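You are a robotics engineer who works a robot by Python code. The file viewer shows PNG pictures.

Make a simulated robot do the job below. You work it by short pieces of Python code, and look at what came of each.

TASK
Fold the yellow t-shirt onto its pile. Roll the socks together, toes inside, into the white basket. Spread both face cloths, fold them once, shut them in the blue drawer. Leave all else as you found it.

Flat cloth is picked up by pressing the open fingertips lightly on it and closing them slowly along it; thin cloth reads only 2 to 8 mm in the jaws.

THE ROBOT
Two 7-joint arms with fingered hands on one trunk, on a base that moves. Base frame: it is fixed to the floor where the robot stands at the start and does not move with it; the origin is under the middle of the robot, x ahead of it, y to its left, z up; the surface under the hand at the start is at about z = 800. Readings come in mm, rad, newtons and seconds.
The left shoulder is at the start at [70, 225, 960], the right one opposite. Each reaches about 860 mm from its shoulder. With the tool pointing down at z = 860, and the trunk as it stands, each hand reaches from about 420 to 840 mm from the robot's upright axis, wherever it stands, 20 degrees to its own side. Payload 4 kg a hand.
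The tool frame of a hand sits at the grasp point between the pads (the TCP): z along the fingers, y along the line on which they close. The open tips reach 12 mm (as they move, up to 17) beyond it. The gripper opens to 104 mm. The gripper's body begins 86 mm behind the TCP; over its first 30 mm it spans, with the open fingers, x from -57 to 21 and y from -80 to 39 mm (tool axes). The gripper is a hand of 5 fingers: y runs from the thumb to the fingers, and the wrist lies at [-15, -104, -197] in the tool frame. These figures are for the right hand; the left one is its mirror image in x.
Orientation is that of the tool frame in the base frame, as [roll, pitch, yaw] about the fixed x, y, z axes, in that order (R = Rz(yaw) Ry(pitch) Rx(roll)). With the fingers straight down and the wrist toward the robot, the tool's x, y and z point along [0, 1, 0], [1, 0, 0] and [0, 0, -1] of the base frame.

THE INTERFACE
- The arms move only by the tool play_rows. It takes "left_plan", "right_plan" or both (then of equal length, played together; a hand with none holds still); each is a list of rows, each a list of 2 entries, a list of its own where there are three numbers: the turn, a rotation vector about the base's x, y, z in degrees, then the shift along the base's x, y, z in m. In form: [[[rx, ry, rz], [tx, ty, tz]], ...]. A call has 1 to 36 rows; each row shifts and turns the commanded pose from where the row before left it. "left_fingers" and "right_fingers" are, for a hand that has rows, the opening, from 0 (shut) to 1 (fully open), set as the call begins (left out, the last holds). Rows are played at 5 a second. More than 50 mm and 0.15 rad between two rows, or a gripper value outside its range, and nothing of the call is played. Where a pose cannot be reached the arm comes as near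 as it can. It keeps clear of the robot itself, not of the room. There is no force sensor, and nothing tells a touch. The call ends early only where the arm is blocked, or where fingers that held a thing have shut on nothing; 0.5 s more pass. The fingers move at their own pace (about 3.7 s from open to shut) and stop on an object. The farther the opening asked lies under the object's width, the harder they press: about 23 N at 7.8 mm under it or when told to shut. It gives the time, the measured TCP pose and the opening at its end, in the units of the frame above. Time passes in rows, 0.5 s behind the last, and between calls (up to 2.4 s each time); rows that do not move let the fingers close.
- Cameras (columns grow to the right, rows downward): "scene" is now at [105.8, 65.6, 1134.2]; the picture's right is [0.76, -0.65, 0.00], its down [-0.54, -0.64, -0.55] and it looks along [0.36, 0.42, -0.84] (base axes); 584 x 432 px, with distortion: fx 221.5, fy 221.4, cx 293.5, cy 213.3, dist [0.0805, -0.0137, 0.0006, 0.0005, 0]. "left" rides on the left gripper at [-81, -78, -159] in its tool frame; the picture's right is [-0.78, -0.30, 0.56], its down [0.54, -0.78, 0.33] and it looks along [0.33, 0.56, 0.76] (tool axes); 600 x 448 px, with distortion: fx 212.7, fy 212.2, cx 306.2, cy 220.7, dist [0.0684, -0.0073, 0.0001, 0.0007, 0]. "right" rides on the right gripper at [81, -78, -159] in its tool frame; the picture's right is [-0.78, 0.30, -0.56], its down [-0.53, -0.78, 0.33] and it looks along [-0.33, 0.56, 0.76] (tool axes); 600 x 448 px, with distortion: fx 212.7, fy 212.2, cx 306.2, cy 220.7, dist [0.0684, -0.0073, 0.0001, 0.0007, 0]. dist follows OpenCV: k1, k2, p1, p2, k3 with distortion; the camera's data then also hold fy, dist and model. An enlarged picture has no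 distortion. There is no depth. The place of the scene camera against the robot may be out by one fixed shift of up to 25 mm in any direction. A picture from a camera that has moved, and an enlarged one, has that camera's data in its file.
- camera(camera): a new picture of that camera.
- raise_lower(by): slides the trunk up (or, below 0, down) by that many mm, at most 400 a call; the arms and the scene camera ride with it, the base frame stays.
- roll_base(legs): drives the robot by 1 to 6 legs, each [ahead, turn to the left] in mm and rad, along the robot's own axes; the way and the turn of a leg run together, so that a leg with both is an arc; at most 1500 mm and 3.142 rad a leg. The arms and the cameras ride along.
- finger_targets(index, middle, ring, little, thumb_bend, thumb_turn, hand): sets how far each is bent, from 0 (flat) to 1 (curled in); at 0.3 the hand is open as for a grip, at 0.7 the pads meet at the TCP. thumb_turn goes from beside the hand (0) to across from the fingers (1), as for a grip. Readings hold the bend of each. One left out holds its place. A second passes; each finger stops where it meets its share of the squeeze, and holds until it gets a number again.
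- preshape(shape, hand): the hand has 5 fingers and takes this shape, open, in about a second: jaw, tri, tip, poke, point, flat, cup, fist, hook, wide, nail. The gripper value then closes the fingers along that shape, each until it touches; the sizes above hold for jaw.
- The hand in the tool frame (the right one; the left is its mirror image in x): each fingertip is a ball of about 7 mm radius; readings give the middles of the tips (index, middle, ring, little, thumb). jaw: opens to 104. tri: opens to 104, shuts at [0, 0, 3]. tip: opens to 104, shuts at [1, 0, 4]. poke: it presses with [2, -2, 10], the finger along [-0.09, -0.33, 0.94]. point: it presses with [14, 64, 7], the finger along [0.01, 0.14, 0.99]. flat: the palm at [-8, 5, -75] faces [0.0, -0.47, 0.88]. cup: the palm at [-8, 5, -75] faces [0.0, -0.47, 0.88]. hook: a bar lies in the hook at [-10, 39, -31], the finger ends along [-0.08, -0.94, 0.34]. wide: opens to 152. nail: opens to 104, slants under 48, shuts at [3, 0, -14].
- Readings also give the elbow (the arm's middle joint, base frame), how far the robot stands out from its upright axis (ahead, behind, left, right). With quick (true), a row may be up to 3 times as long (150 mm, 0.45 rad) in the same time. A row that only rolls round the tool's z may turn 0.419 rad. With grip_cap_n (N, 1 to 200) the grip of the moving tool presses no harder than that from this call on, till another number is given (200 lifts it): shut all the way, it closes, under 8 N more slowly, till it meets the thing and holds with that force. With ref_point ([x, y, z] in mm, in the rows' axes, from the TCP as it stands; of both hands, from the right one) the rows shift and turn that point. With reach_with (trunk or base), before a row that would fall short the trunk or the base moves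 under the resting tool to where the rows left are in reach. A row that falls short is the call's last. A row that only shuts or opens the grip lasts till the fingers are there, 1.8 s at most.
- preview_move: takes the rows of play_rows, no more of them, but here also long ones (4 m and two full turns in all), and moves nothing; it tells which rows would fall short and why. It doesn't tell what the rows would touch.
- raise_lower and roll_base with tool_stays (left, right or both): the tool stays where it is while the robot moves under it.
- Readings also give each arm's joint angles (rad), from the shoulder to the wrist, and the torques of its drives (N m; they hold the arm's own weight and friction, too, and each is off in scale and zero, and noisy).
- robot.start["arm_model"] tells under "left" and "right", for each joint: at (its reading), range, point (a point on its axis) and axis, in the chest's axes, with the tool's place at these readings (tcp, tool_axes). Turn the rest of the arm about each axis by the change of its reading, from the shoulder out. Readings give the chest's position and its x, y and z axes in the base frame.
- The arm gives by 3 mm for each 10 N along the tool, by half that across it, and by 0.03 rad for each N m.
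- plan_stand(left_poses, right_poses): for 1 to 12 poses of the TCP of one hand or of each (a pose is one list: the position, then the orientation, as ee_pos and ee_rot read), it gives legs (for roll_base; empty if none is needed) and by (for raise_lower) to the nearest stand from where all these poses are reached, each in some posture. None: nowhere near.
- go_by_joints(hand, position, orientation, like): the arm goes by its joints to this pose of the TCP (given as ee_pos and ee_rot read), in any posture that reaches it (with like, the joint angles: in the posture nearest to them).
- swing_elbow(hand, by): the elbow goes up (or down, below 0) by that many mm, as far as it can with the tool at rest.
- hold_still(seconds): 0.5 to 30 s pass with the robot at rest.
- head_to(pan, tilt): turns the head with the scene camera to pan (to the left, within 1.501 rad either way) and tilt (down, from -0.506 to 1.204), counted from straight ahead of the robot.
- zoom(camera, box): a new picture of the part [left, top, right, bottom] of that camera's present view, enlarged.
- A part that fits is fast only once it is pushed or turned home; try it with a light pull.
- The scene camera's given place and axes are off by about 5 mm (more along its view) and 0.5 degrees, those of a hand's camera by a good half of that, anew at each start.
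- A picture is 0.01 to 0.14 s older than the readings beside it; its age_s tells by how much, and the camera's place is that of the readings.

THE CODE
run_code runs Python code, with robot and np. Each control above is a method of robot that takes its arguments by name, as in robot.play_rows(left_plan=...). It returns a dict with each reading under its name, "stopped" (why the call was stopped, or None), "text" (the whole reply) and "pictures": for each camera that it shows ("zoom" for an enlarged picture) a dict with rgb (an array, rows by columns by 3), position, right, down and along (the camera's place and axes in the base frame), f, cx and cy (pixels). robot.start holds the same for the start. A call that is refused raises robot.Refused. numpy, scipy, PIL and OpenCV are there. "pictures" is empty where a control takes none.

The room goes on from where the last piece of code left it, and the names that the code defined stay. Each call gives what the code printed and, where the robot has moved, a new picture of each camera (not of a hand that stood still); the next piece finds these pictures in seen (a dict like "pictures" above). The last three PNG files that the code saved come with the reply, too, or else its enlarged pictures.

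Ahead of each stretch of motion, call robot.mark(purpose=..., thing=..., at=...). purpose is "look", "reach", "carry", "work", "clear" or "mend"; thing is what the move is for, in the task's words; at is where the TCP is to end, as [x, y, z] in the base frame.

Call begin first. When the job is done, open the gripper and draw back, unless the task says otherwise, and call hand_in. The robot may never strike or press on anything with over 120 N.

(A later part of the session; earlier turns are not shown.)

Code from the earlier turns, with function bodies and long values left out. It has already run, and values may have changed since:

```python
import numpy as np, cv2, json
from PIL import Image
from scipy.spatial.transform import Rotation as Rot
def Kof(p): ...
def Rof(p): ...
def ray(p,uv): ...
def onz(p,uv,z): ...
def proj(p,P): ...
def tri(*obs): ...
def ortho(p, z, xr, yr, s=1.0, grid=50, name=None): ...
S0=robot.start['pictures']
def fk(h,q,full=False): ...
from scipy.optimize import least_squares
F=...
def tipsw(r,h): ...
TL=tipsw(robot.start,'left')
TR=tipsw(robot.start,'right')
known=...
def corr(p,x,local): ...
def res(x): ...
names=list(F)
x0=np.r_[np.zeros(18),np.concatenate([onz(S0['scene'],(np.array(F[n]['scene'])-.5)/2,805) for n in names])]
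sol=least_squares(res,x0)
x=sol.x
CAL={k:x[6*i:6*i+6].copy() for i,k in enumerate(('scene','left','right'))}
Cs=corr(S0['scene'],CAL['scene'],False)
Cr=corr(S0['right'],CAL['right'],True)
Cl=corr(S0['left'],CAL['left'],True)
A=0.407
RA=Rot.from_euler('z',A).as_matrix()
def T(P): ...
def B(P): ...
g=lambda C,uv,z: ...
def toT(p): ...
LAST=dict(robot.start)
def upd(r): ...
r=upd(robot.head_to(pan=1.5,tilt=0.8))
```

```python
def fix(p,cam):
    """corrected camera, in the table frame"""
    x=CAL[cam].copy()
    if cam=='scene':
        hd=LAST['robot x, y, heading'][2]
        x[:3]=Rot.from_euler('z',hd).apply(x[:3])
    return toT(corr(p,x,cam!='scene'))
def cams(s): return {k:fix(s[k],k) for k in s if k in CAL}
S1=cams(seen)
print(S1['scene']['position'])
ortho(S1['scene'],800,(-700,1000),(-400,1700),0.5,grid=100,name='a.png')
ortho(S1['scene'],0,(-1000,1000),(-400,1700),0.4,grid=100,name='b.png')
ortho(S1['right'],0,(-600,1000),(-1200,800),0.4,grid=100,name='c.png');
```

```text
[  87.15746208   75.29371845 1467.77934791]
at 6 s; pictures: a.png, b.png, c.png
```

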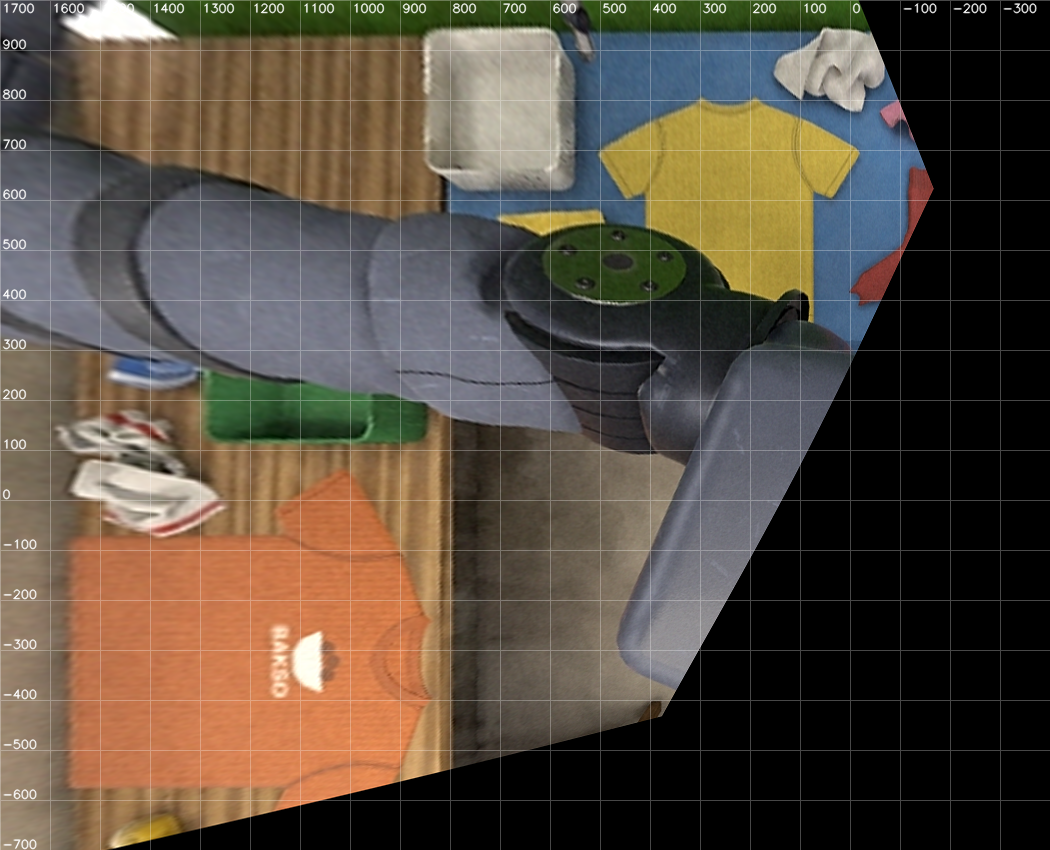

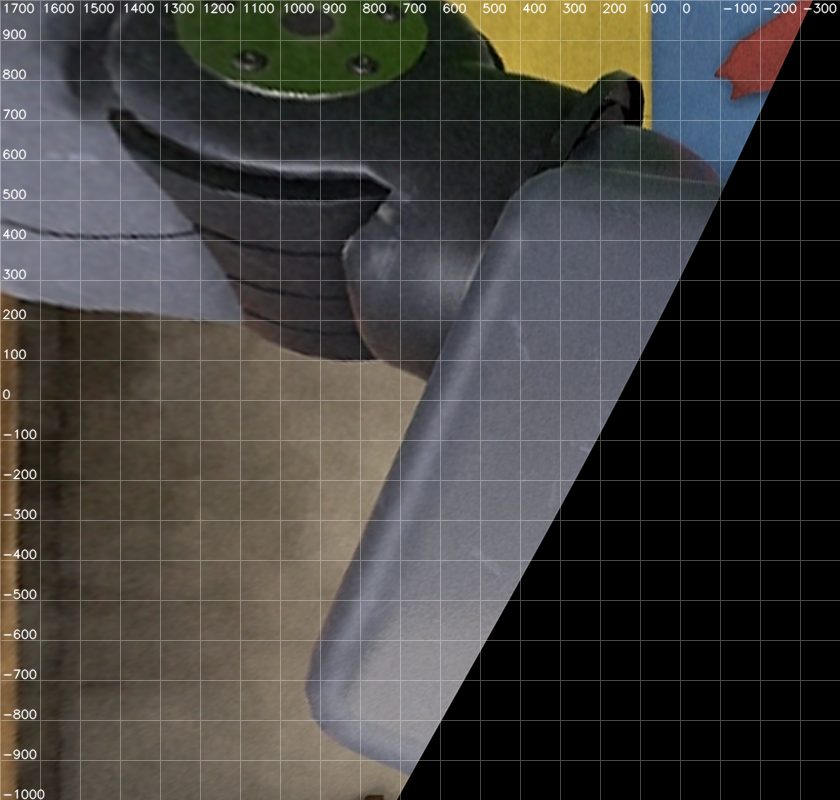

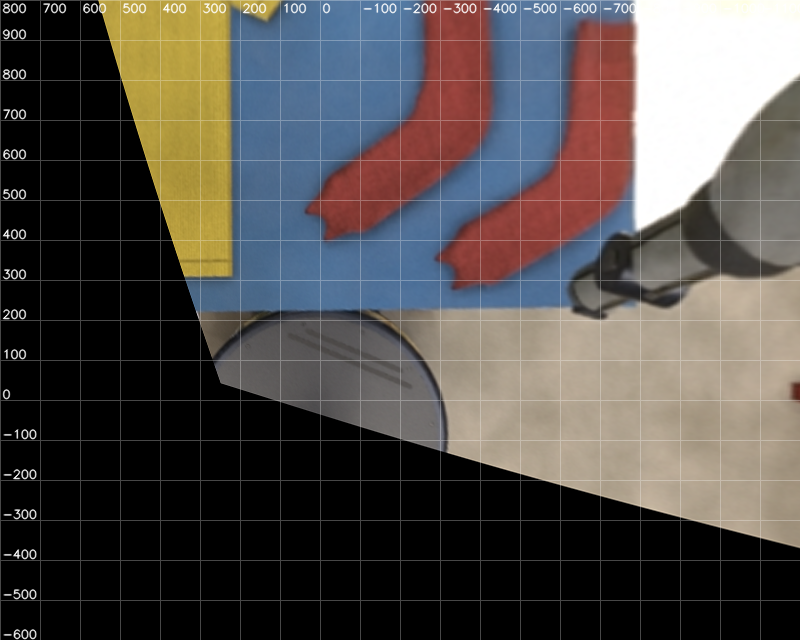

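```python
robot.mark(purpose='reach',thing='yellow t-shirt',at=list(B([392,704,1137]).round()))
r=upd(robot.roll_base(legs=[[0,A+np.pi/2],[235,0],[0,-np.pi/2]]))
print(r['robot x, y, heading'],T(r['robot x, y, heading'][:2]+[0]))
r=upd(robot.head_to(pan=0,tilt=1.0));print(r['text'])
```

```text
[-95.6, 208.6, 0.382] [ -5.21507881 229.4038425    0.        ]
clock: 18.1
left_ee_pos: [94.5, 790.4, 1137.2]
left_ee_rot: [3.14, -0.002, 1.955]
left_finger_gap: 103.6
left_shape: jaw
left_bend: [0.3, 0.3, 0.3, 0.3, 0.3, 0.97]
left_fingertips: [[-6.2, 58.2, 2.7], [11.3, 58.9, 3.9], [28.3, 60.0, 0.1], [42.5, 57.3, -18.6], [0.6, -58.6, 2.4]]
left_joint angles: [0.993, 1.969, -0.906, 2.128, 1.642, -0.934, 0.29]
left_joint torques: [2.53, 6.99, 7.94, -2.45, 0.0, 0.84, -0.01]
left_elbow: [-312.0, 698.0, 1331.9]
right_ee_pos: [291.5, 422.0, 1155.0]
right_ee_rot: [3.142, 0.0, 1.955]
right_finger_gap: 103.6
right_shape: jaw
right_bend: [0.3, 0.3, 0.3, 0.3, 0.3, 0.97]
right_fingertips: [[6.1, 57.8, 3.0], [-11.5, 59.5, 4.7], [-28.0, 59.5, 0.0], [-43.3, 57.2, -18.3], [-0.3, -58.5, 1.7]]
right_joint angles: [1.859, 0.19, -1.525, 1.984, -1.904, 1.688, -1.375]
right_joint torques: [18.57, 1.32, 8.7, -1.72, -0.54, 0.14, -0.03]
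right_elbow: [362.0, 104.0, 1354.0]
trunk travel left (down, up): [-755.0, 185.0]
robot x, y, heading: [-95.6, 208.6, 0.383]
stands out: [510.0, 270.0, 600.0, 330.0]
chest position: [-94.2, 208.8, 1260.1]
chest axes: [[0.9273, 0.3743, -0.0001], [-0.3743, 0.9273, -0.0002], [0.0, 0.0002, 1.0]]
head pan, tilt: [0.0, 0.998]
at 18 s; pictures: scene, right, left
```

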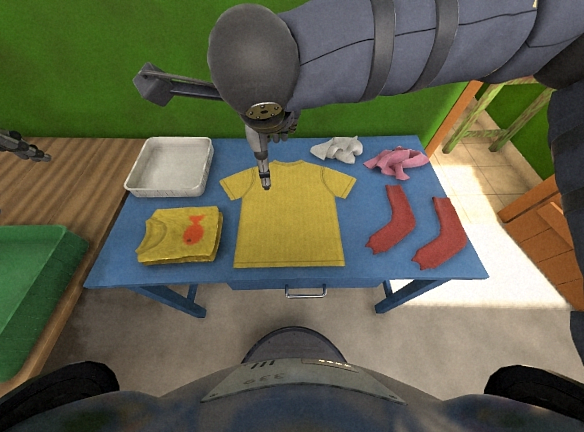

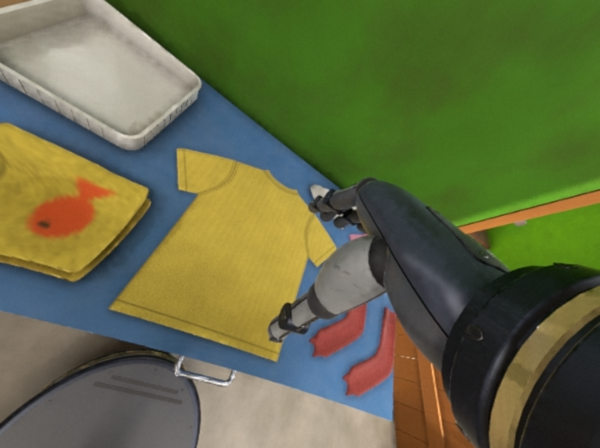

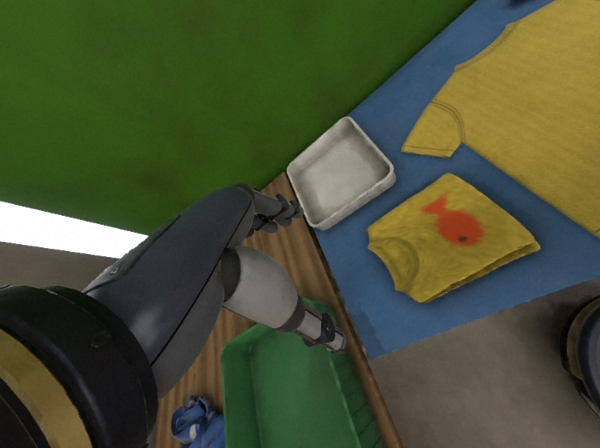

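```python
S2=cams(seen)
def zoomT(cam,pts,pad=4):
    """enlarged picture that holds the given table-frame points"""
    p=fix(robot.camera(camera=cam)['pictures'][cam],cam)
    uv=proj(p,pts);H,W=p['rgb'].shape[:2]
    l,t=np.nanmin(uv,0)-pad;r_,b=np.nanmax(uv,0)+pad
    box=[int(max(0,l)),int(max(0,t)),int(min(W,r_)),int(min(H,b))]
    return fix(robot.zoom(camera=cam,box=box)['pictures']['zoom'],cam)
def top(ur,vr,z=805,s=1.5,name='top.png',cam='scene',grid=50):
    p=zoomT(cam,[[u,v,z] for u in ur for v in vr])
    ortho(p,z,ur,vr,s,grid=grid,name=name);return p
pz=top((300,860),(-60,560),806,1.6,'a.png')
pp=top((330,620),(430,730),838,2.5,'b.png')
ortho(S2['right'],806,(300,860),(-60,760),1.3,name='c.png');
```

```text
at 18 s; pictures: a.png, b.png, c.png
```

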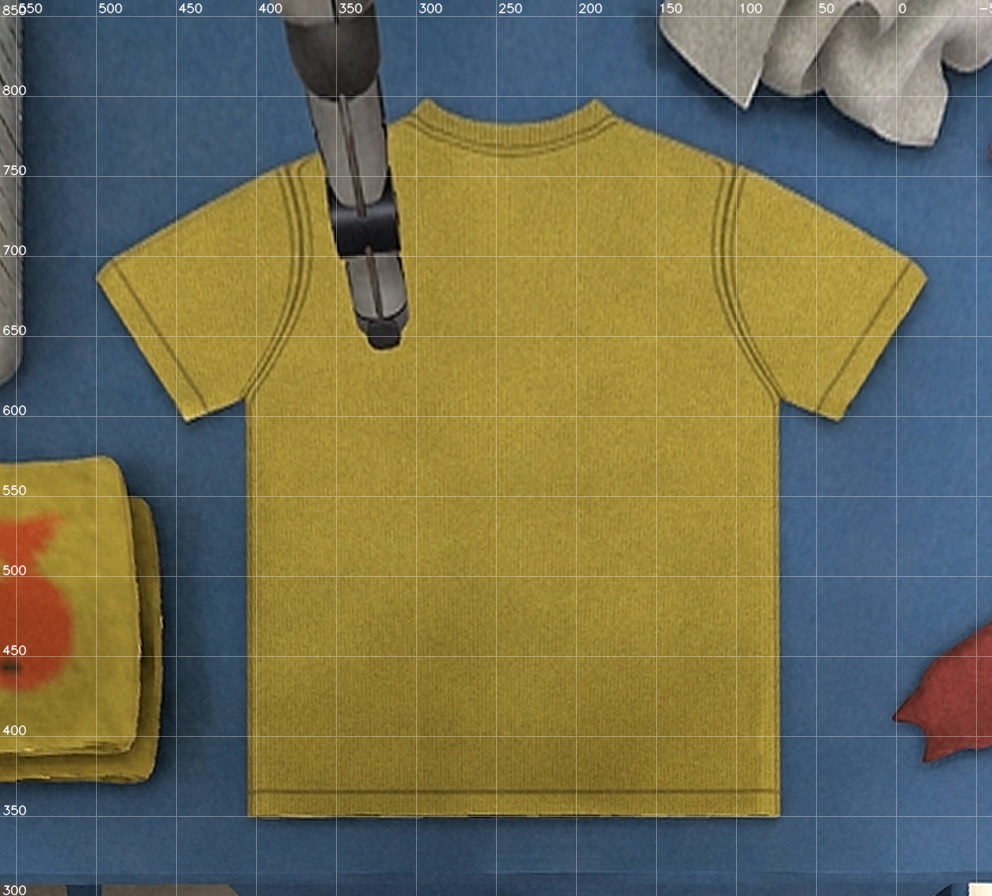

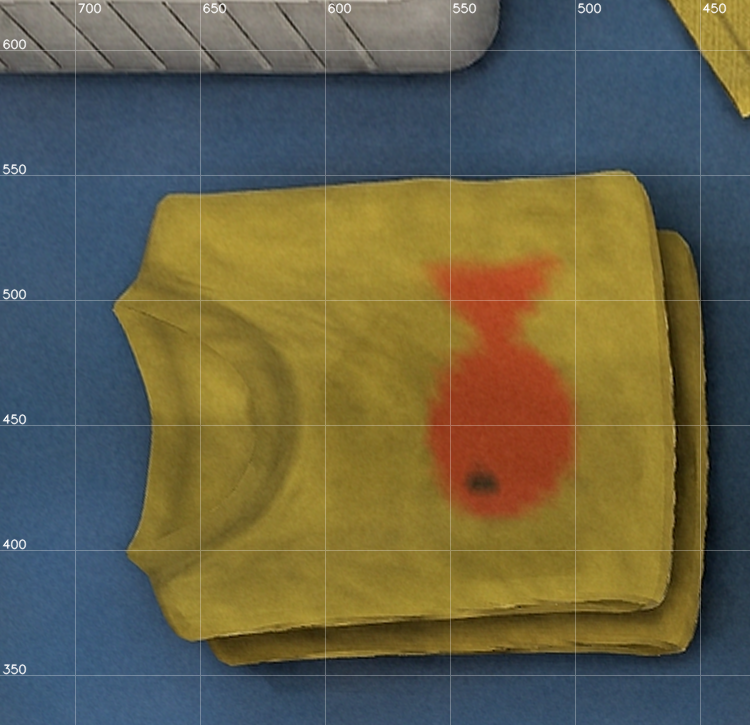

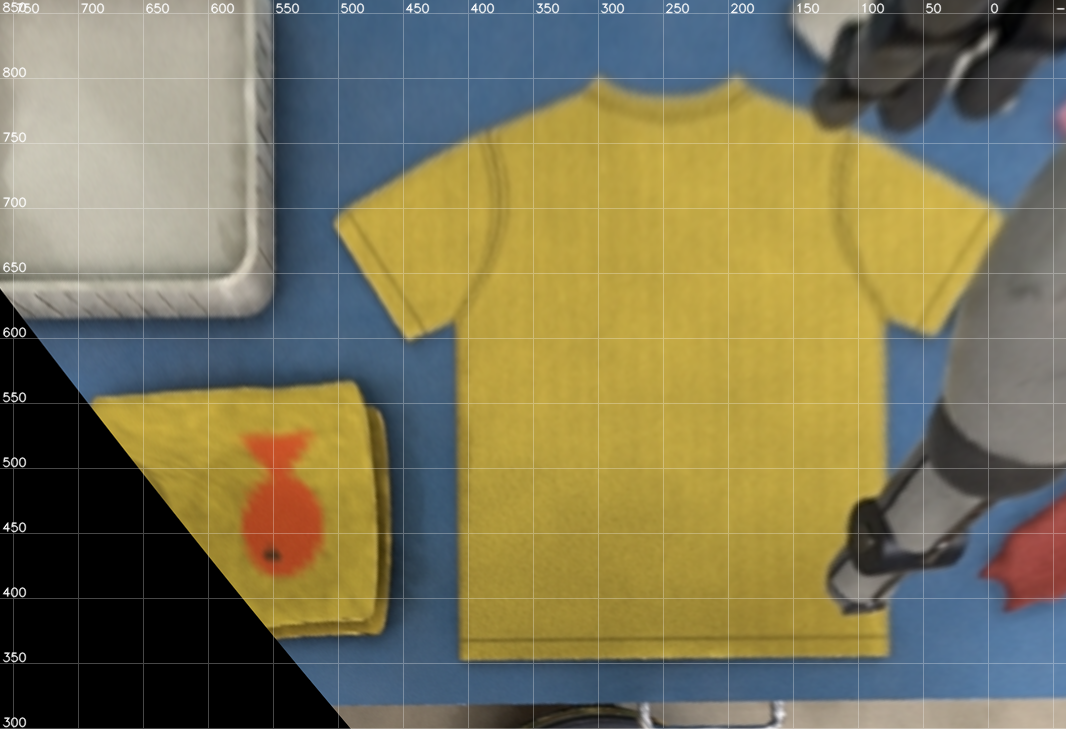

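```python
R0=np.array([[0,1,0],[1,0,0],[0,0,-1.]]).T
def ori(yaw=0,au=0,av=0):
    """tool down, turned by yaw (deg); then the hand's body leans au deg toward +u and av deg toward +v"""
    return Rot.from_rotvec(np.radians([-av,au,0])).as_matrix()@Rot.from_euler('z',yaw,degrees=True).as_matrix()@R0
def meas(h):
    return T(LAST[h+'_ee_pos']),RA.T@Rot.from_euler('xyz',LAST[h+'_ee_rot']).as_matrix()
def tips(h):
    P,R_=meas(h);return np.array(LAST[h+'_fingertips'])@R_.T+P
CMD={h:meas(h) for h in('left','right')}
def sync():
    for h in CMD: CMD[h]=meas(h)
def slerp(Ra,Rb,t): return Rot.from_rotvec(Rot.from_matrix(Rb@Ra.T).as_rotvec()*t).as_matrix()@Ra
def line(a,b,n,ease=False):
    ts=np.arange(1,n+1)/n
    if ease: ts=0.5*ts+0.5*(ts*ts*(3-2*ts))
    return [(np.array(a[0],float)*(1-t)+np.array(b[0],float)*t,slerp(a[1],b[1],t)) for t in ts]
def curve(a,ways,n,ease=True):
    """smooth path from pose a through the poses in ways, in n rows"""
    from scipy.interpolate import PchipInterpolator
    W=[a]+list(ways);P=np.array([w[0] for w in W],float)
    d=[max(np.linalg.norm(P[i+1]-P[i]),300*Rot.from_matrix(W[i+1][1]@W[i][1].T).magnitude(),1e-3) for i in range(len(W)-1)]
    s=np.r_[0,np.cumsum(d)]/sum(d);f=PchipInterpolator(s,P)
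    ts=np.arange(1,n+1)/n
    if ease: ts=0.5*ts+0.5*(ts*ts*(3-2*ts))
    out=[]
    for t in ts:
        i=min(np.searchsorted(s,t-1e-9)-1,len(W)-2);i=max(i,0)
        out.append((f(t),slerp(W[i][1],W[i+1][1],(t-s[i])/(s[i+1]-s[i]))))
    return out
def rows(start,poses):
    out=[];P,R_=start
    for Q,S in poses:
        out.append([[float(v) for v in np.degrees(B(Rot.from_matrix(S@R_.T).as_rotvec()))],[float(v) for v in B(np.array(Q)-P)/1000]]);P,R_=np.array(Q,float),S
    return out
def state():
    for h in('left','right'):
        P,R_=meas(h)
        print(h,'at',P.round(1),'err',(P-CMD[h][0]).round(1),'rot err',np.degrees(Rot.from_matrix(R_@CMD[h][1].T).as_rotvec()).round(1),'gap',LAST[h+'_finger_gap'],'bend',LAST[h+'_bend'],'elbow',T(LAST[h+'_elbow']).round())
def preview(left=None,right=None):
    kw={h+'_plan':rows(CMD[h],p) for h,p in(('left',left),('right',right)) if p}
    for k,v in kw.items(): print(k,len(v),'max step',round(max(np.linalg.norm(r[1]) for r in v)*1000,1),round(max(np.linalg.norm(r[0]) for r in v),1))
    print(robot.preview_move(**kw)['text'])
def play(left=None,right=None,lf=None,rf=None,**kw):
    pl={h:p for h,p in(('left',left),('right',right)) if p}
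    for h,p in pl.items(): kw[h+'_plan']=rows(CMD[h],p)
    if lf is not None: kw['left_fingers']=float(lf)
    if rf is not None: kw['right_fingers']=float(rf)
    r=upd(robot.play_rows(**kw))
    for h,p in pl.items(): CMD[h]=(np.array(p[-1][0],float),p[-1][1])
    if r['stopped']: print(r['text'][:600]);state();raise RuntimeError('stopped')
    return r
def mark(purpose,thing,at): robot.mark(purpose=purpose,thing=thing,at=[float(v) for v in B(at).round()])
def V(*a): return np.array(a,float)
preL=(V(396,90,845),ori(0));preR=(V(652,26,845),ori(-30))
pl=curve(CMD['left'],[(V(400,200,930),ori(0)),preL],26)
pr=curve(CMD['right'],[(V(630,40,930),ori(-25)),preR],26)
preview(pl,pr)
```

```text
left_plan 26 max step 32.1 0.1
right_plan 26 max step 22.6 1.4
left hand would fall short: row 9, 10, 11, 12 (row 9: joint 4 at its end (1 is at the shoulder); short by 21.0 mm and 0.0 rad; another posture of the arm reaches the last pose; with reach_with the robot looks for a place from which the rows are in reach)
left fingertips at the last pose, as now bent (base frame): [[384.0, 257.0, 843.0], [378.0, 273.0, 841.0], [373.0, 289.0, 845.0], [364.0, 301.0, 864.0], [274.0, 216.0, 843.0]]
right fingertips at the last pose, as now bent (base frame): [[647.0, 280.0, 842.0], [646.0, 263.0, 841.0], [644.0, 247.0, 845.0], [640.0, 232.0, 864.0], [530.0, 288.0, 843.0]]
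at 18 s; pictures: scene
```

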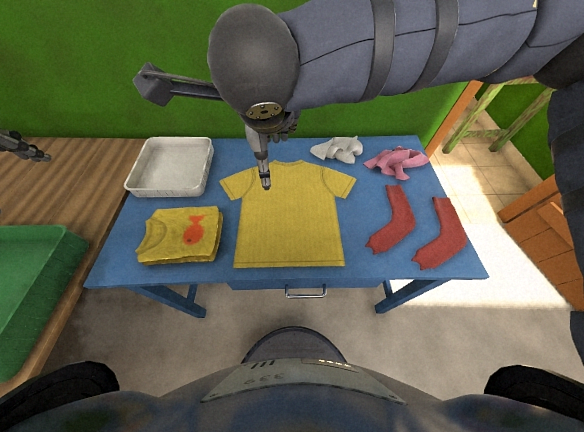

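```python
def wdist(h,pose):
    sg=1 if h=='left' else -1
    C=T(LAST['chest position']);ax=T(np.array(LAST['chest axes']))
    S=C+70*ax[0]+sg*225*ax[1]
    W=np.array(pose[0])+pose[1]@np.array([sg*15,-104-33,-197-44])
    return round(float(np.linalg.norm(W-S)))
pl=curve(CMD['left'],[(V(470,430,1010),ori(-5)),(V(420,160,900),ori(0)),preL],26)
print([wdist('left',p) for p in pl]);print([wdist('right',p) for p in pr])
preview(pl,pr)
```

```text
[331, 323, 314, 305, 296, 288, 280, 274, 269, 266, 264, 264, 265, 270, 277, 287, 300, 314, 330, 347, 364, 380, 395, 409, 421, 431]
[373, 371, 369, 368, 367, 367, 368, 370, 373, 377, 382, 388, 395, 403, 411, 420, 429, 438, 448, 457, 466, 474, 482, 490, 497, 503]
left_plan 26 max step 33.1 0.6
right_plan 26 max step 22.6 1.4
every row is in reach
left fingertips at the last pose, as now bent (base frame): [[384.0, 256.0, 842.0], [378.0, 272.0, 841.0], [372.0, 288.0, 845.0], [364.0, 301.0, 864.0], [274.0, 216.0, 843.0]]
right fingertips at the last pose, as now bent (base frame): [[647.0, 280.0, 842.0], [646.0, 263.0, 841.0], [644.0, 247.0, 845.0], [640.0, 232.0, 864.0], [530.0, 288.0, 843.0]]
at 18 s; pictures: scene
```

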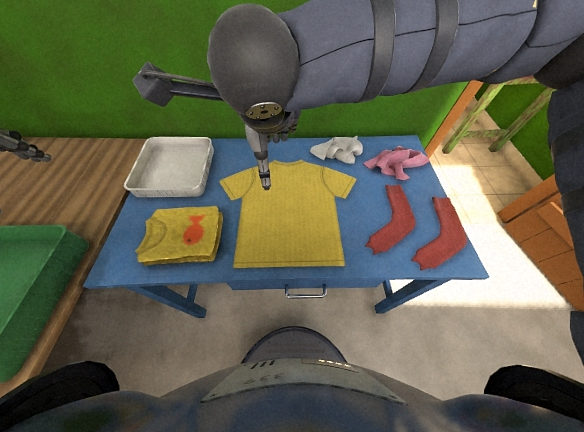

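```python
mark('reach','yellow t-shirt',preR[0])
upd(robot.preshape(shape='tri',hand='left'));upd(robot.preshape(shape='tri',hand='right'))
print(LAST['left_fingertips'],LAST['right_fingertips'])
r=play(pl,pr,lf=0.5,rf=0.5);state()
print(LAST['left_fingertips'],LAST['right_fingertips']);print(tips('left').round(1),tips('right').round(1))
```

```text
[[-9.1, 57.9, 3.1], [9.3, 59.6, 4.1], [24.4, -6.3, -54.7], [35.7, -8.3, -62.3], [0.3, -59.7, 1.7]] [[8.6, 58.4, 2.8], [-9.7, 58.4, 4.0], [-25.0, -6.9, -50.1], [-37.6, -9.5, -55.6], [-0.3, -58.5, 1.7]]
left at [396.4  89.7 845.2] err [ 0.4 -0.3  0.2] rot err [ 0.2  0.1 -0.2] gap 51.6 bend [0.5, 0.5, 0.95, 0.96, 0.5, 1.0] elbow [ 292.  414. 1017.]
right at [652.3  25.5 845.3] err [ 0.3 -0.5  0.3] rot err [ 0.2  0.1 -0.2] gap 51.6 bend [0.5, 0.5, 0.95, 0.96, 0.5, 1.0] elbow [ 352. -130. 1176.]
[[-9.4, 32.4, 4.0], [9.6, 32.8, 2.9], [24.7, -7.0, -55.7], [37.2, -7.5, -61.9], [0.2, -34.4, 2.9]] [[8.8, 32.4, 4.5], [-9.1, 32.7, 4.3], [-24.5, -6.9, -56.1], [-35.2, -7.7, -61.6], [-0.6, -34.4, 3.6]]
[[428.8  80.2 841.1]
 [429.2  99.2 842.3]
 [389.6 114.3 901. ]
 [389.1 126.8 907.2]
 [362.   90.1 842.4]] [[684.7  16.8 840.7]
 [675.9   1.2 840.9]
 [634.1   7.6 901.4]
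 [628.   -1.3 906.9]
 [622.2  42.3 841.8]]
at 26 s; pictures: scene, right, left
```

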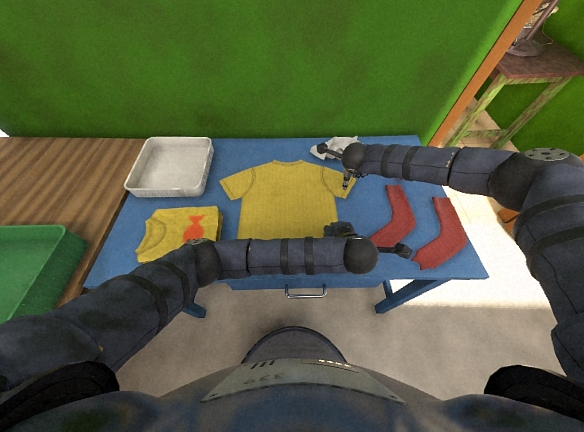

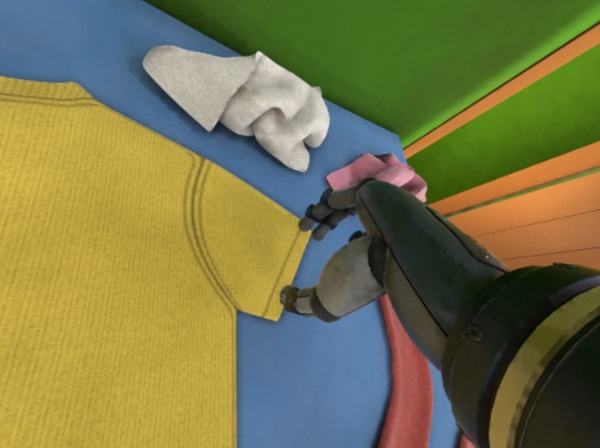

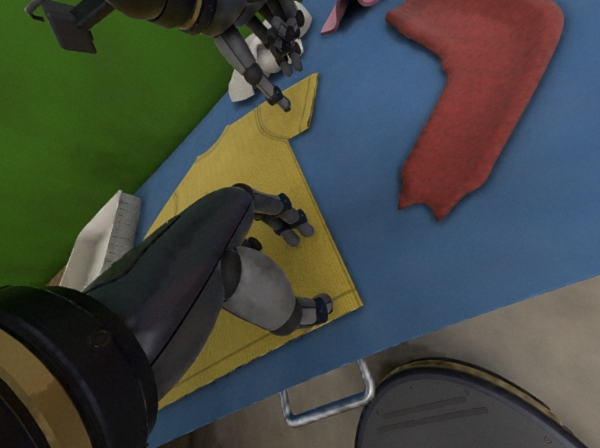

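```python
def draw(im,pts,ur,vr,s,col=(0,255,255),r=7):
    for P in np.array(pts).reshape(-1,3):
        cv2.circle(im,(int(round((vr[1]-P[1])*s)),int(round((ur[1]-P[0])*s))),int(r*s),col,1,cv2.LINE_AA)
    return im
def handview(cam,ur,vr,z=806,s=3,name=None,pts=None,grid=20):
    p=zoomT(cam,[[u,v,z] for u in ur for v in vr])
    im=ortho(p,z,ur,vr,s,grid=grid)
    draw(im,tips(cam)[[0,1,4]] if pts is None else pts,ur,vr,s)
    Image.fromarray(im).save(name or cam+'.png');return p
S3=cams(seen)
handview('left',(300,500),(20,220));handview('right',(560,780),(-60,160));
```

```text
at 26 s; pictures: left.png, right.png
```

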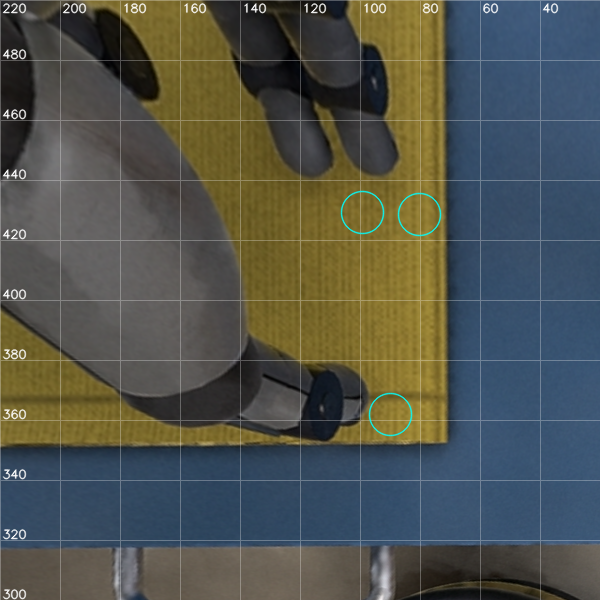

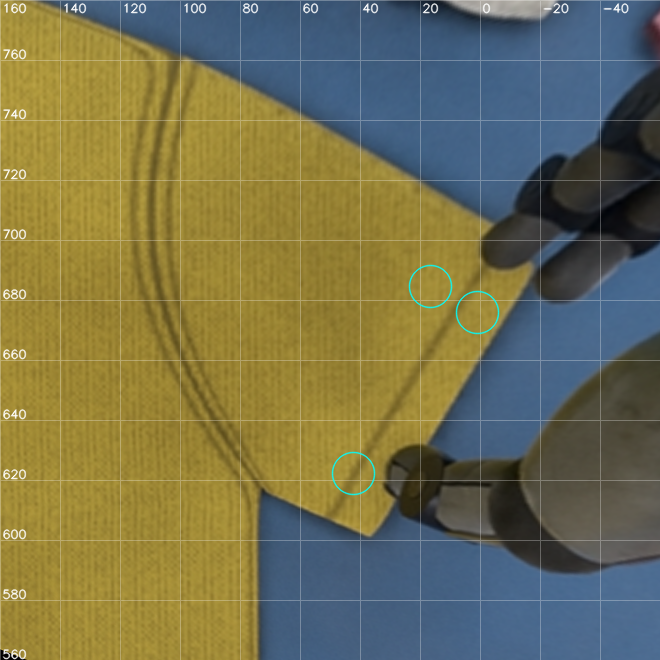

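```python
gL=(V(396,89,814),ori(0));gR=(V(653,27,814),ori(-31))
mark('reach','yellow t-shirt',gR[0])
tq0={h:np.array(LAST[h+'_joint torques']) for h in CMD}
r=play(line(CMD['left'],gL,5,True),line(CMD['right'],gR,5,True));state()
print(tips('left').round(1)[[0,1,4]],tips('right').round(1)[[0,1,4]])
def force(h,t0):
    q=LAST[h+'_joint angles'];P,R_,pts,axs=fk(h,q,True)
    J=np.array([np.cross(a,P-p)/1000 for a,p in zip(axs,pts)])
    d=np.array(LAST[h+'_joint torques'])-t0
    return np.linalg.lstsq(J,-d,rcond=None)[0].round(1),d.round(2)
for h in CMD: print(force(h,tq0[h]))
```

```text
left at [396.4  89.2 814. ] err [0.4 0.2 0. ] rot err [ 0.2  0.1 -0.3] gap 51.6 bend [0.5, 0.5, 0.95, 0.96, 0.5, 1.0] elbow [ 282.  414. 1008.]
right at [652.5  26.  814.5] err [-0.5 -1.   0.5] rot err [ 0.2  0.1 -0.2] gap 51.6 bend [0.5, 0.5, 0.95, 0.96, 0.5, 1.0] elbow [ 352. -117. 1158.]
[[428.7  79.6 809.9]
 [429.2  98.6 811.1]
 [362.   89.6 811.2]] [[684.8  16.8 809.9]
 [675.7   1.3 810.1]
 [622.8  43.4 811. ]]
(array([-0.9,  3.7,  3. ]), array([-0.56, -1.47, -0.57, -0.55, -0.07,  0.12,  0.04]))
(array([-0.5, -0.8,  2. ]), array([-0.8 , -0.74, -0.67,  0.17,  0.08,  0.02,  0.1 ]))
at 28 s; pictures: scene, right, left
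```

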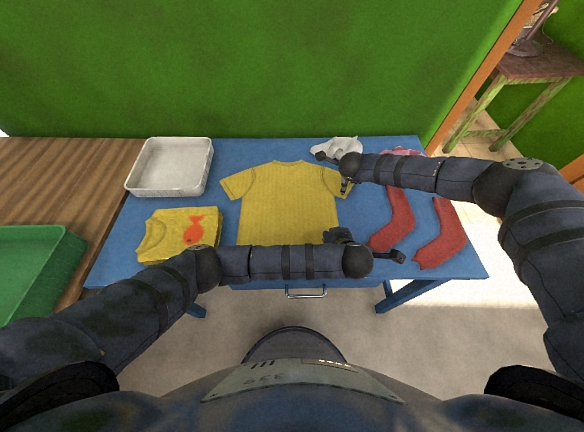

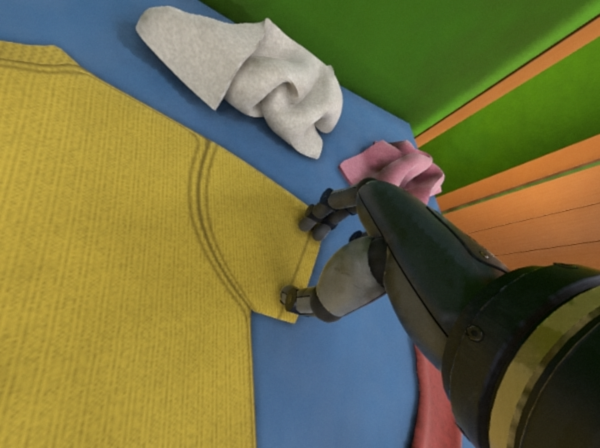

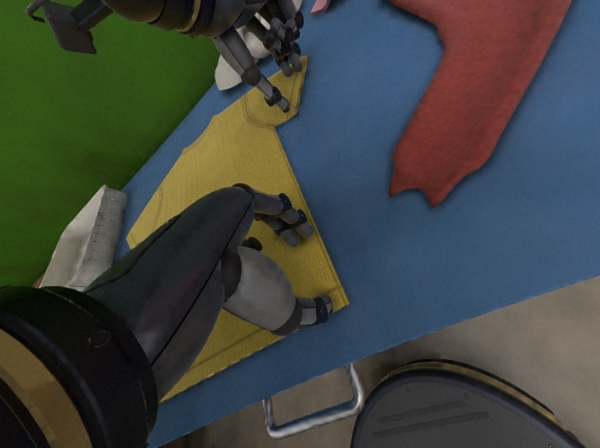

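```python
def closeup(cam,name=None,box=(235,175,395,345)):
    p=robot.zoom(camera=cam,box=list(box))['pictures']['zoom'];Image.fromarray(p['rgb']).save(name or cam+'.png');return fix(p,cam)
closeup('left');closeup('right')
p=zoomT('left',[V(620,-30,800),V(700,80,840),V(600,80,800),V(700,-30,840)]);Image.fromarray(p['rgb']).save('a.png')
```

```text
at 28 s; pictures: left.png, right.png, a.png
```

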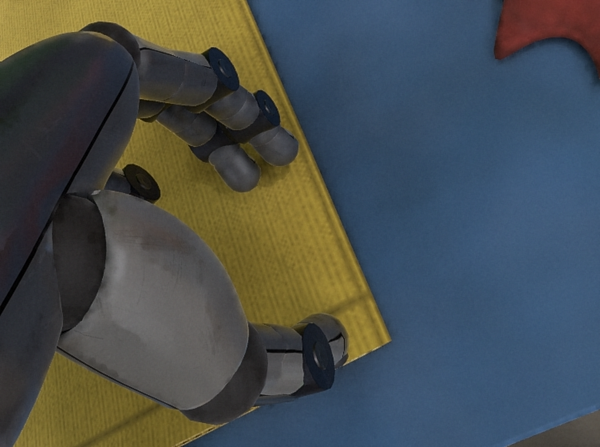

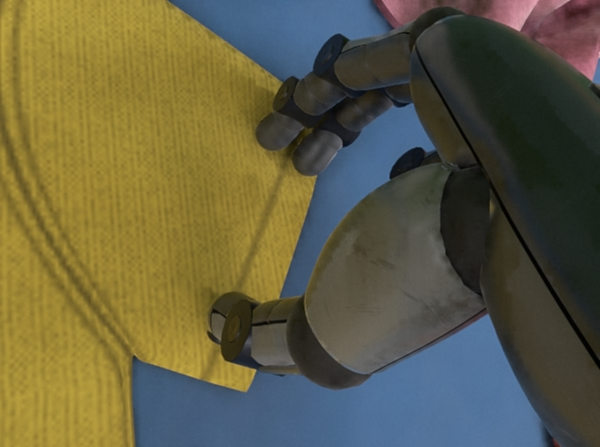

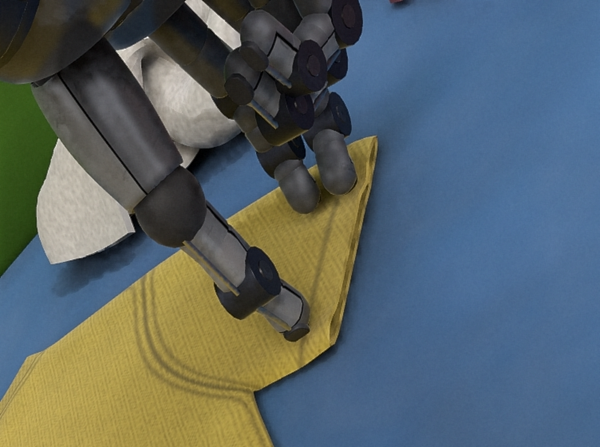

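```python
gL=(V(396,89,811),ori(0));gR=(V(653,27,811),ori(-31))
tq0={h:np.array(LAST[h+'_joint torques']) for h in CMD}
r=play(line(CMD['left'],gL,2),line(CMD['right'],gR,2));state()
print(tips('left').round(1)[[0,1,4]],tips('right').round(1)[[0,1,4]])
for h in CMD: print(force(h,tq0[h]))
closeup('left');closeup('right')
p=zoomT('left',[V(620,-30,800),V(700,80,840),V(600,80,800),V(700,-30,840)]);Image.fromarray(p['rgb']).save('a.png')
```

```text
left at [396.1  88.8 813.2] err [ 0.1 -0.2  2.2] rot err [-0.   0.   0.2] gap 52.0 bend [0.5, 0.5, 0.95, 0.96, 0.5, 1.0] elbow [ 281.  414. 1008.]
right at [652.6  26.1 813.2] err [-0.4 -0.9  2.2] rot err [ 0.1 -0.  -0.2] gap 51.9 bend [0.5, 0.5, 0.95, 0.96, 0.5, 1.0] elbow [ 352. -116. 1157.]
[[428.6  79.6 809.2]
 [428.3  97.1 809.1]
 [361.7  88.9 810.3]] [[684.9  16.8 808.7]
 [676.9   1.8 809.3]
 [622.9  43.4 809.6]]
(array([0.3, 0.1, 2.8]), array([-1.27,  0.69, -0.35, -0.66,  0.37, -0.04,  0.  ]))
(array([-1.3, -1. ,  4.7]), array([-2.27, -0.74, -0.75,  0.14,  0.13, -0.07, -0.1 ]))
at 29 s; pictures: scene, left.png, right.png, a.png
```

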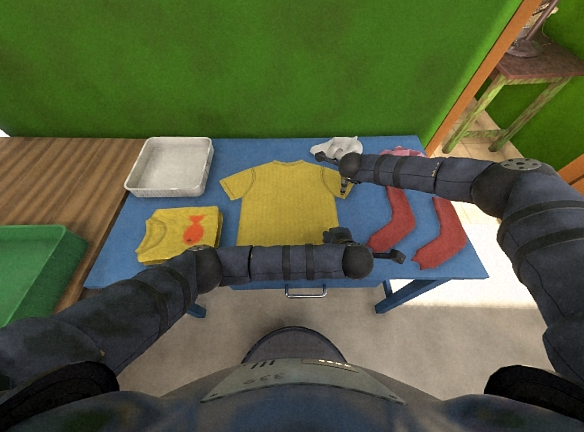

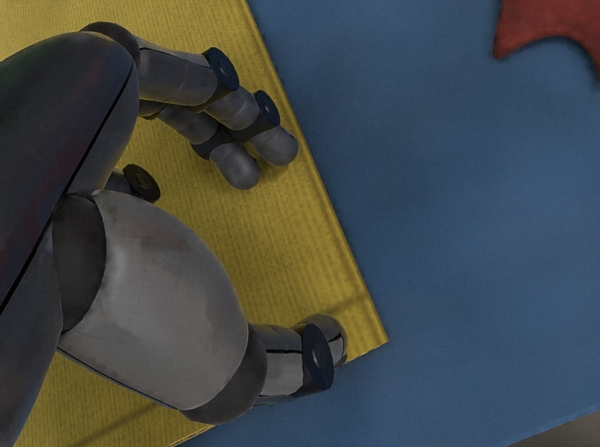

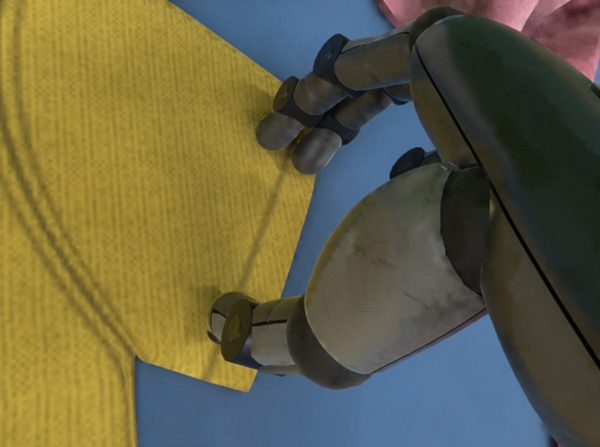

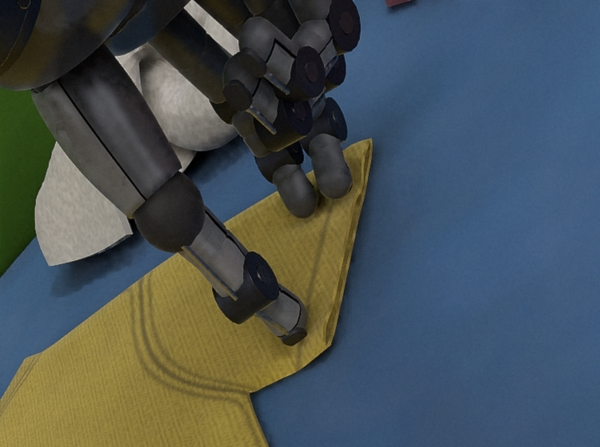

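```python
mark('work','yellow t-shirt',gR[0])
def hold(p,n): return [(np.array(p[0],float),p[1])]*n
gL2=(V(416,89,811),ori(0))
r=play(line(CMD['left'],gL2,9)+hold(gL2,3),hold(gR,12),lf=0,rf=0);state()
print(tips('left').round(1)[[0,1,4]],tips('right').round(1)[[0,1,4]])
closeup('left',box=(200,140,420,360));closeup('right',box=(200,140,420,360))
p=zoomT('left',[V(620,-30,800),V(700,80,840),V(600,80,800),V(700,-30,840)]);Image.fromarray(p['rgb']).save('a.png')
```

```text
left at [415.2  88.4 813.8] err [-0.8 -0.6  2.8] rot err [-0.1  0.  -0. ] gap 0.0 bend [0.71, 0.71, 0.98, 0.99, 0.7, 1.0] elbow [ 288.  414. 1014.]
right at [652.6  27.1 813.9] err [-0.4  0.1  2.9] rot err [ 0.3  0.1 -0.2] gap 0.0 bend [0.71, 0.71, 0.97, 0.98, 0.7, 1.0] elbow [ 352. -115. 1157.]
[[416.1  80.7 810.1]
 [417.9  96.4 810.4]
 [404.7  90.6 809.6]] [[656.5  35.5 810.8]
 [649.9  17.6 809.7]
 [641.9  32.8 809.8]]
at 32 s; pictures: scene, right, left, left.png, right.png, a.png
```

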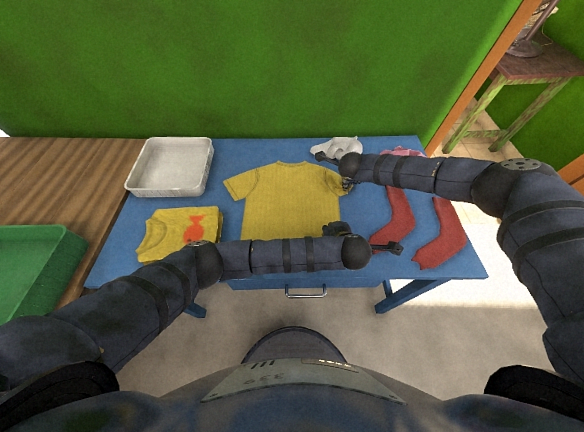

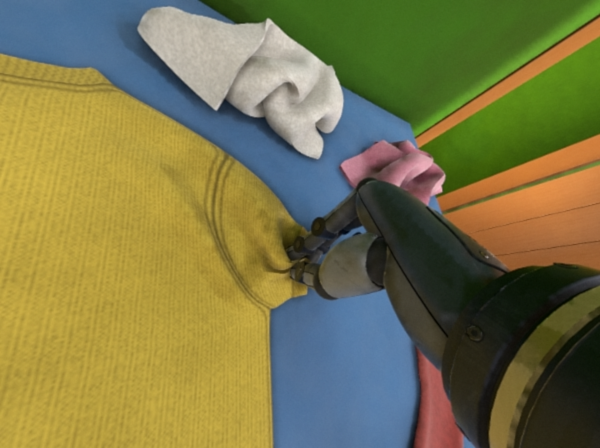

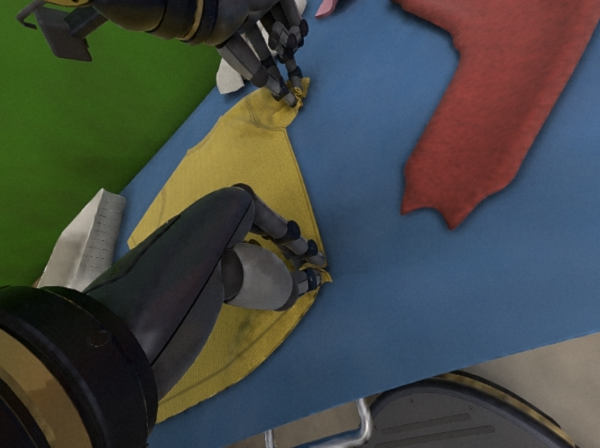

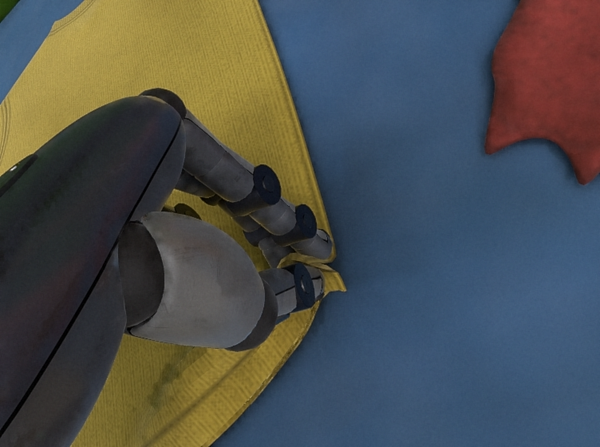

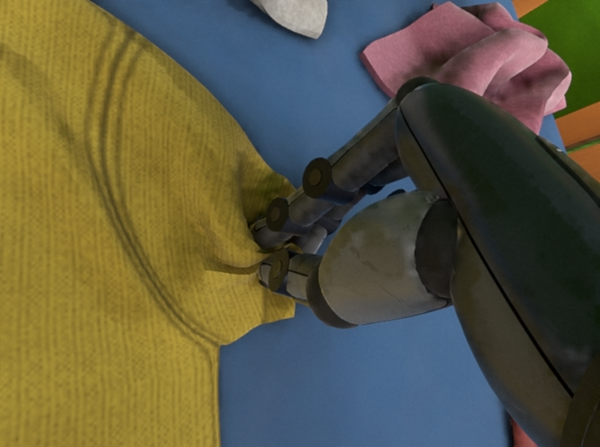

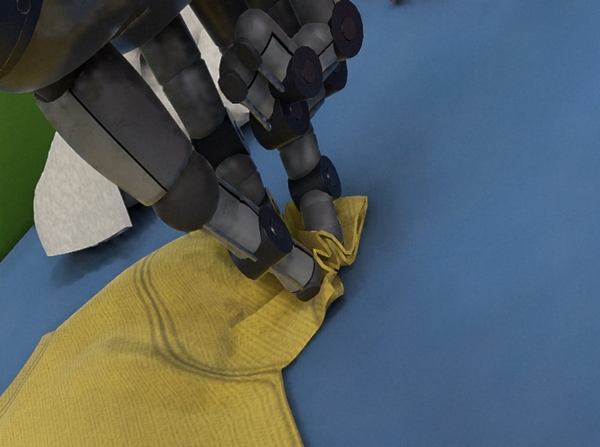

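```python
pz=top((300,860),(-60,560),804,1.6,'a.png')
ortho(fix(seen['left'],'left'),804,(300,860),(-60,560),1.3,name='b.png');
ortho(fix(seen['right'],'right'),804,(300,860),(-60,560),1.3,name='c.png');
```

```text
at 32 s; pictures: a.png, b.png, c.png
```

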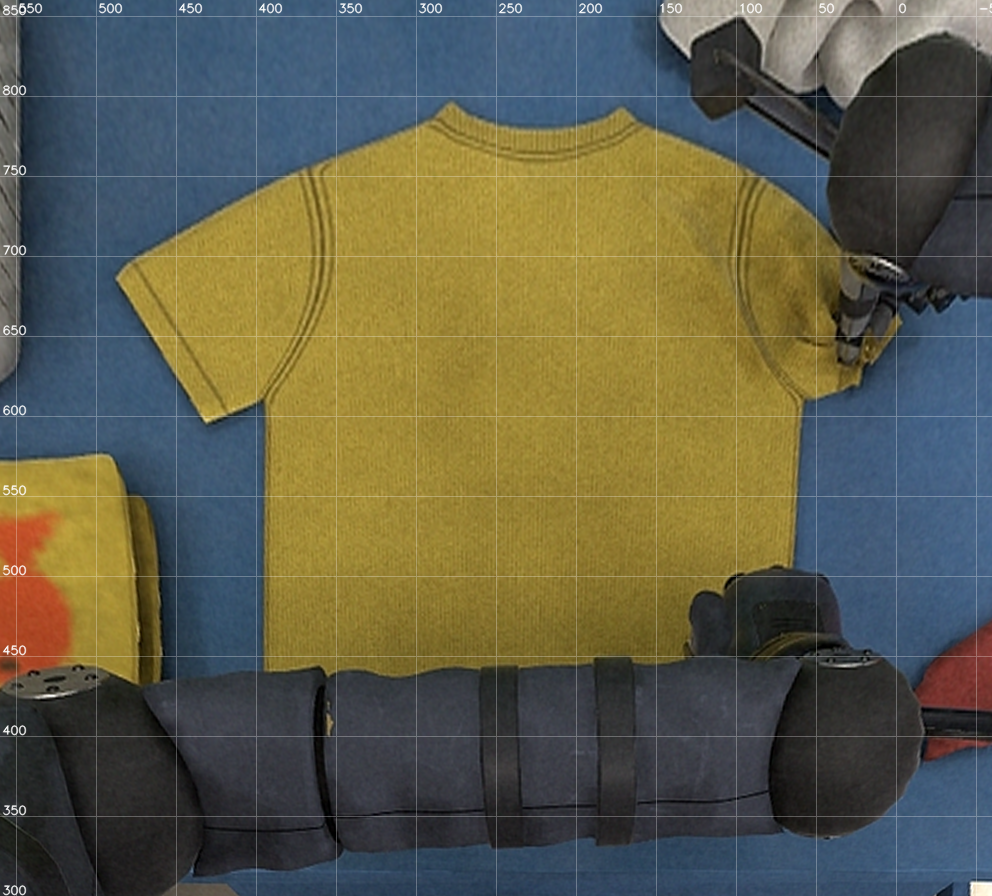

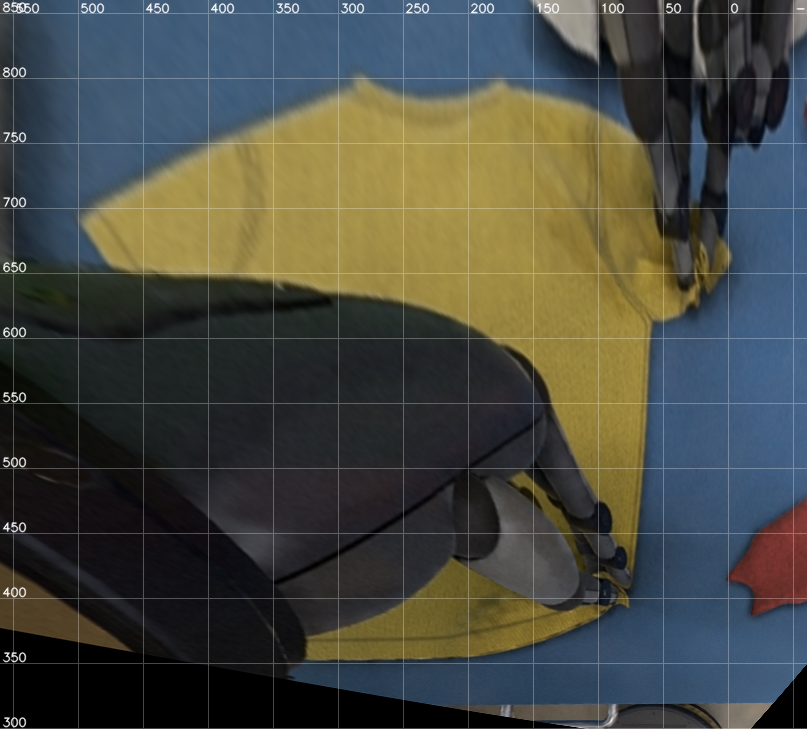

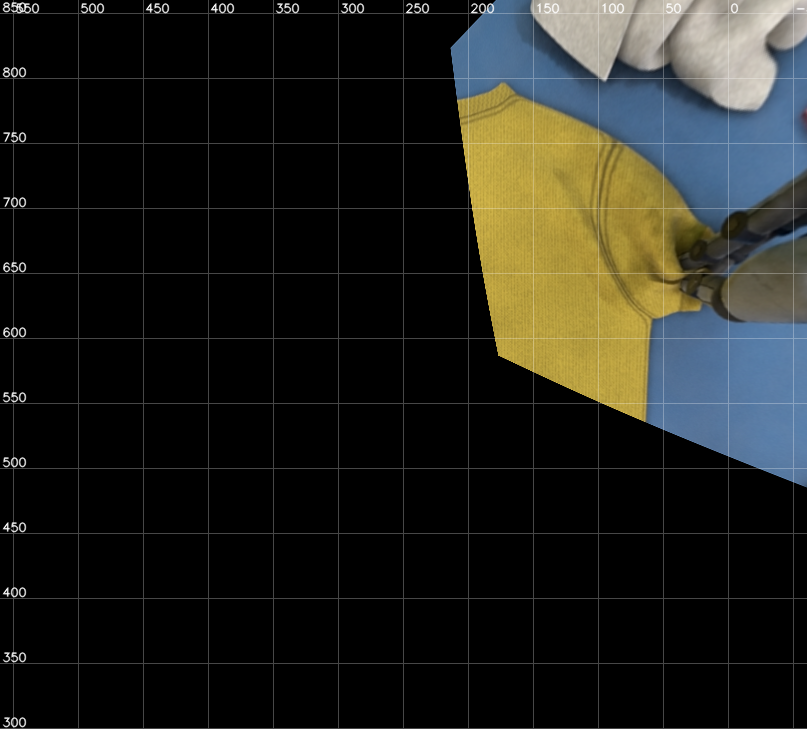

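```python
def arc(p0,p1,hgt,R0_,R1_,n,t0=0,t1=1):
    p0=np.array(p0,float);p1=np.array(p1,float);out=[]
    for t in np.linspace(t0,t1,n+1)[1:]:
        w=(1-np.cos(np.pi*t))/2;w=0.7*w+0.3*t
        P=p0*(1-w)+p1*w;P[2]+=hgt*np.sin(np.pi*t)
        out.append((P,slerp(R0_,R1_,t)))
    return out
aL=(V(416,89,813),V(405,200,828),45,ori(0),ori(0,0,42))
aR=(V(653,27,813),V(650,258,830),85,ori(-31),ori(15,0,30))
preview(arc(*aL,22),arc(*aR,22))
mark('work','yellow t-shirt',aR[1])
r=play(arc(*aL,15,0,.68),arc(*aR,15,0,.68));state()
pz=top((300,860),(-60,560),804,1.6,'a.png')
```

```text
left_plan 22 max step 8.9 1.9
right_plan 22 max step 14.9 2.5
every row is in reach
left fingertips at the last pose, as now bent (base frame): [[297.0, 337.0, 831.0], [294.0, 348.0, 820.0], [263.0, 395.0, 856.0], [258.0, 406.0, 854.0], [283.0, 339.0, 824.0]]
right fingertips at the last pose, as now bent (base frame): [[489.0, 498.0, 823.0], [503.0, 487.0, 830.0], [492.0, 500.0, 894.0], [496.0, 494.0, 904.0], [487.0, 484.0, 829.0]]
left at [407.8 171.2 862.2] err [-0.1 -0.1  0.1] rot err [-0.1  0.2 -0. ] gap 0.0 bend [0.71, 0.71, 1.0, 1.0, 0.7, 1.0] elbow [ 246.  584. 1013.]
right at [651.2 197.5 898.2] err [ 0.4 -0.8  0.8] rot err [ 0.  -0.3 -0. ] gap 0.0 bend [0.71, 0.71, 1.0, 1.0, 0.7, 1.0] elbow [ 386.   18. 1203.]
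at 35 s; pictures: scene, right, left, a.png
```

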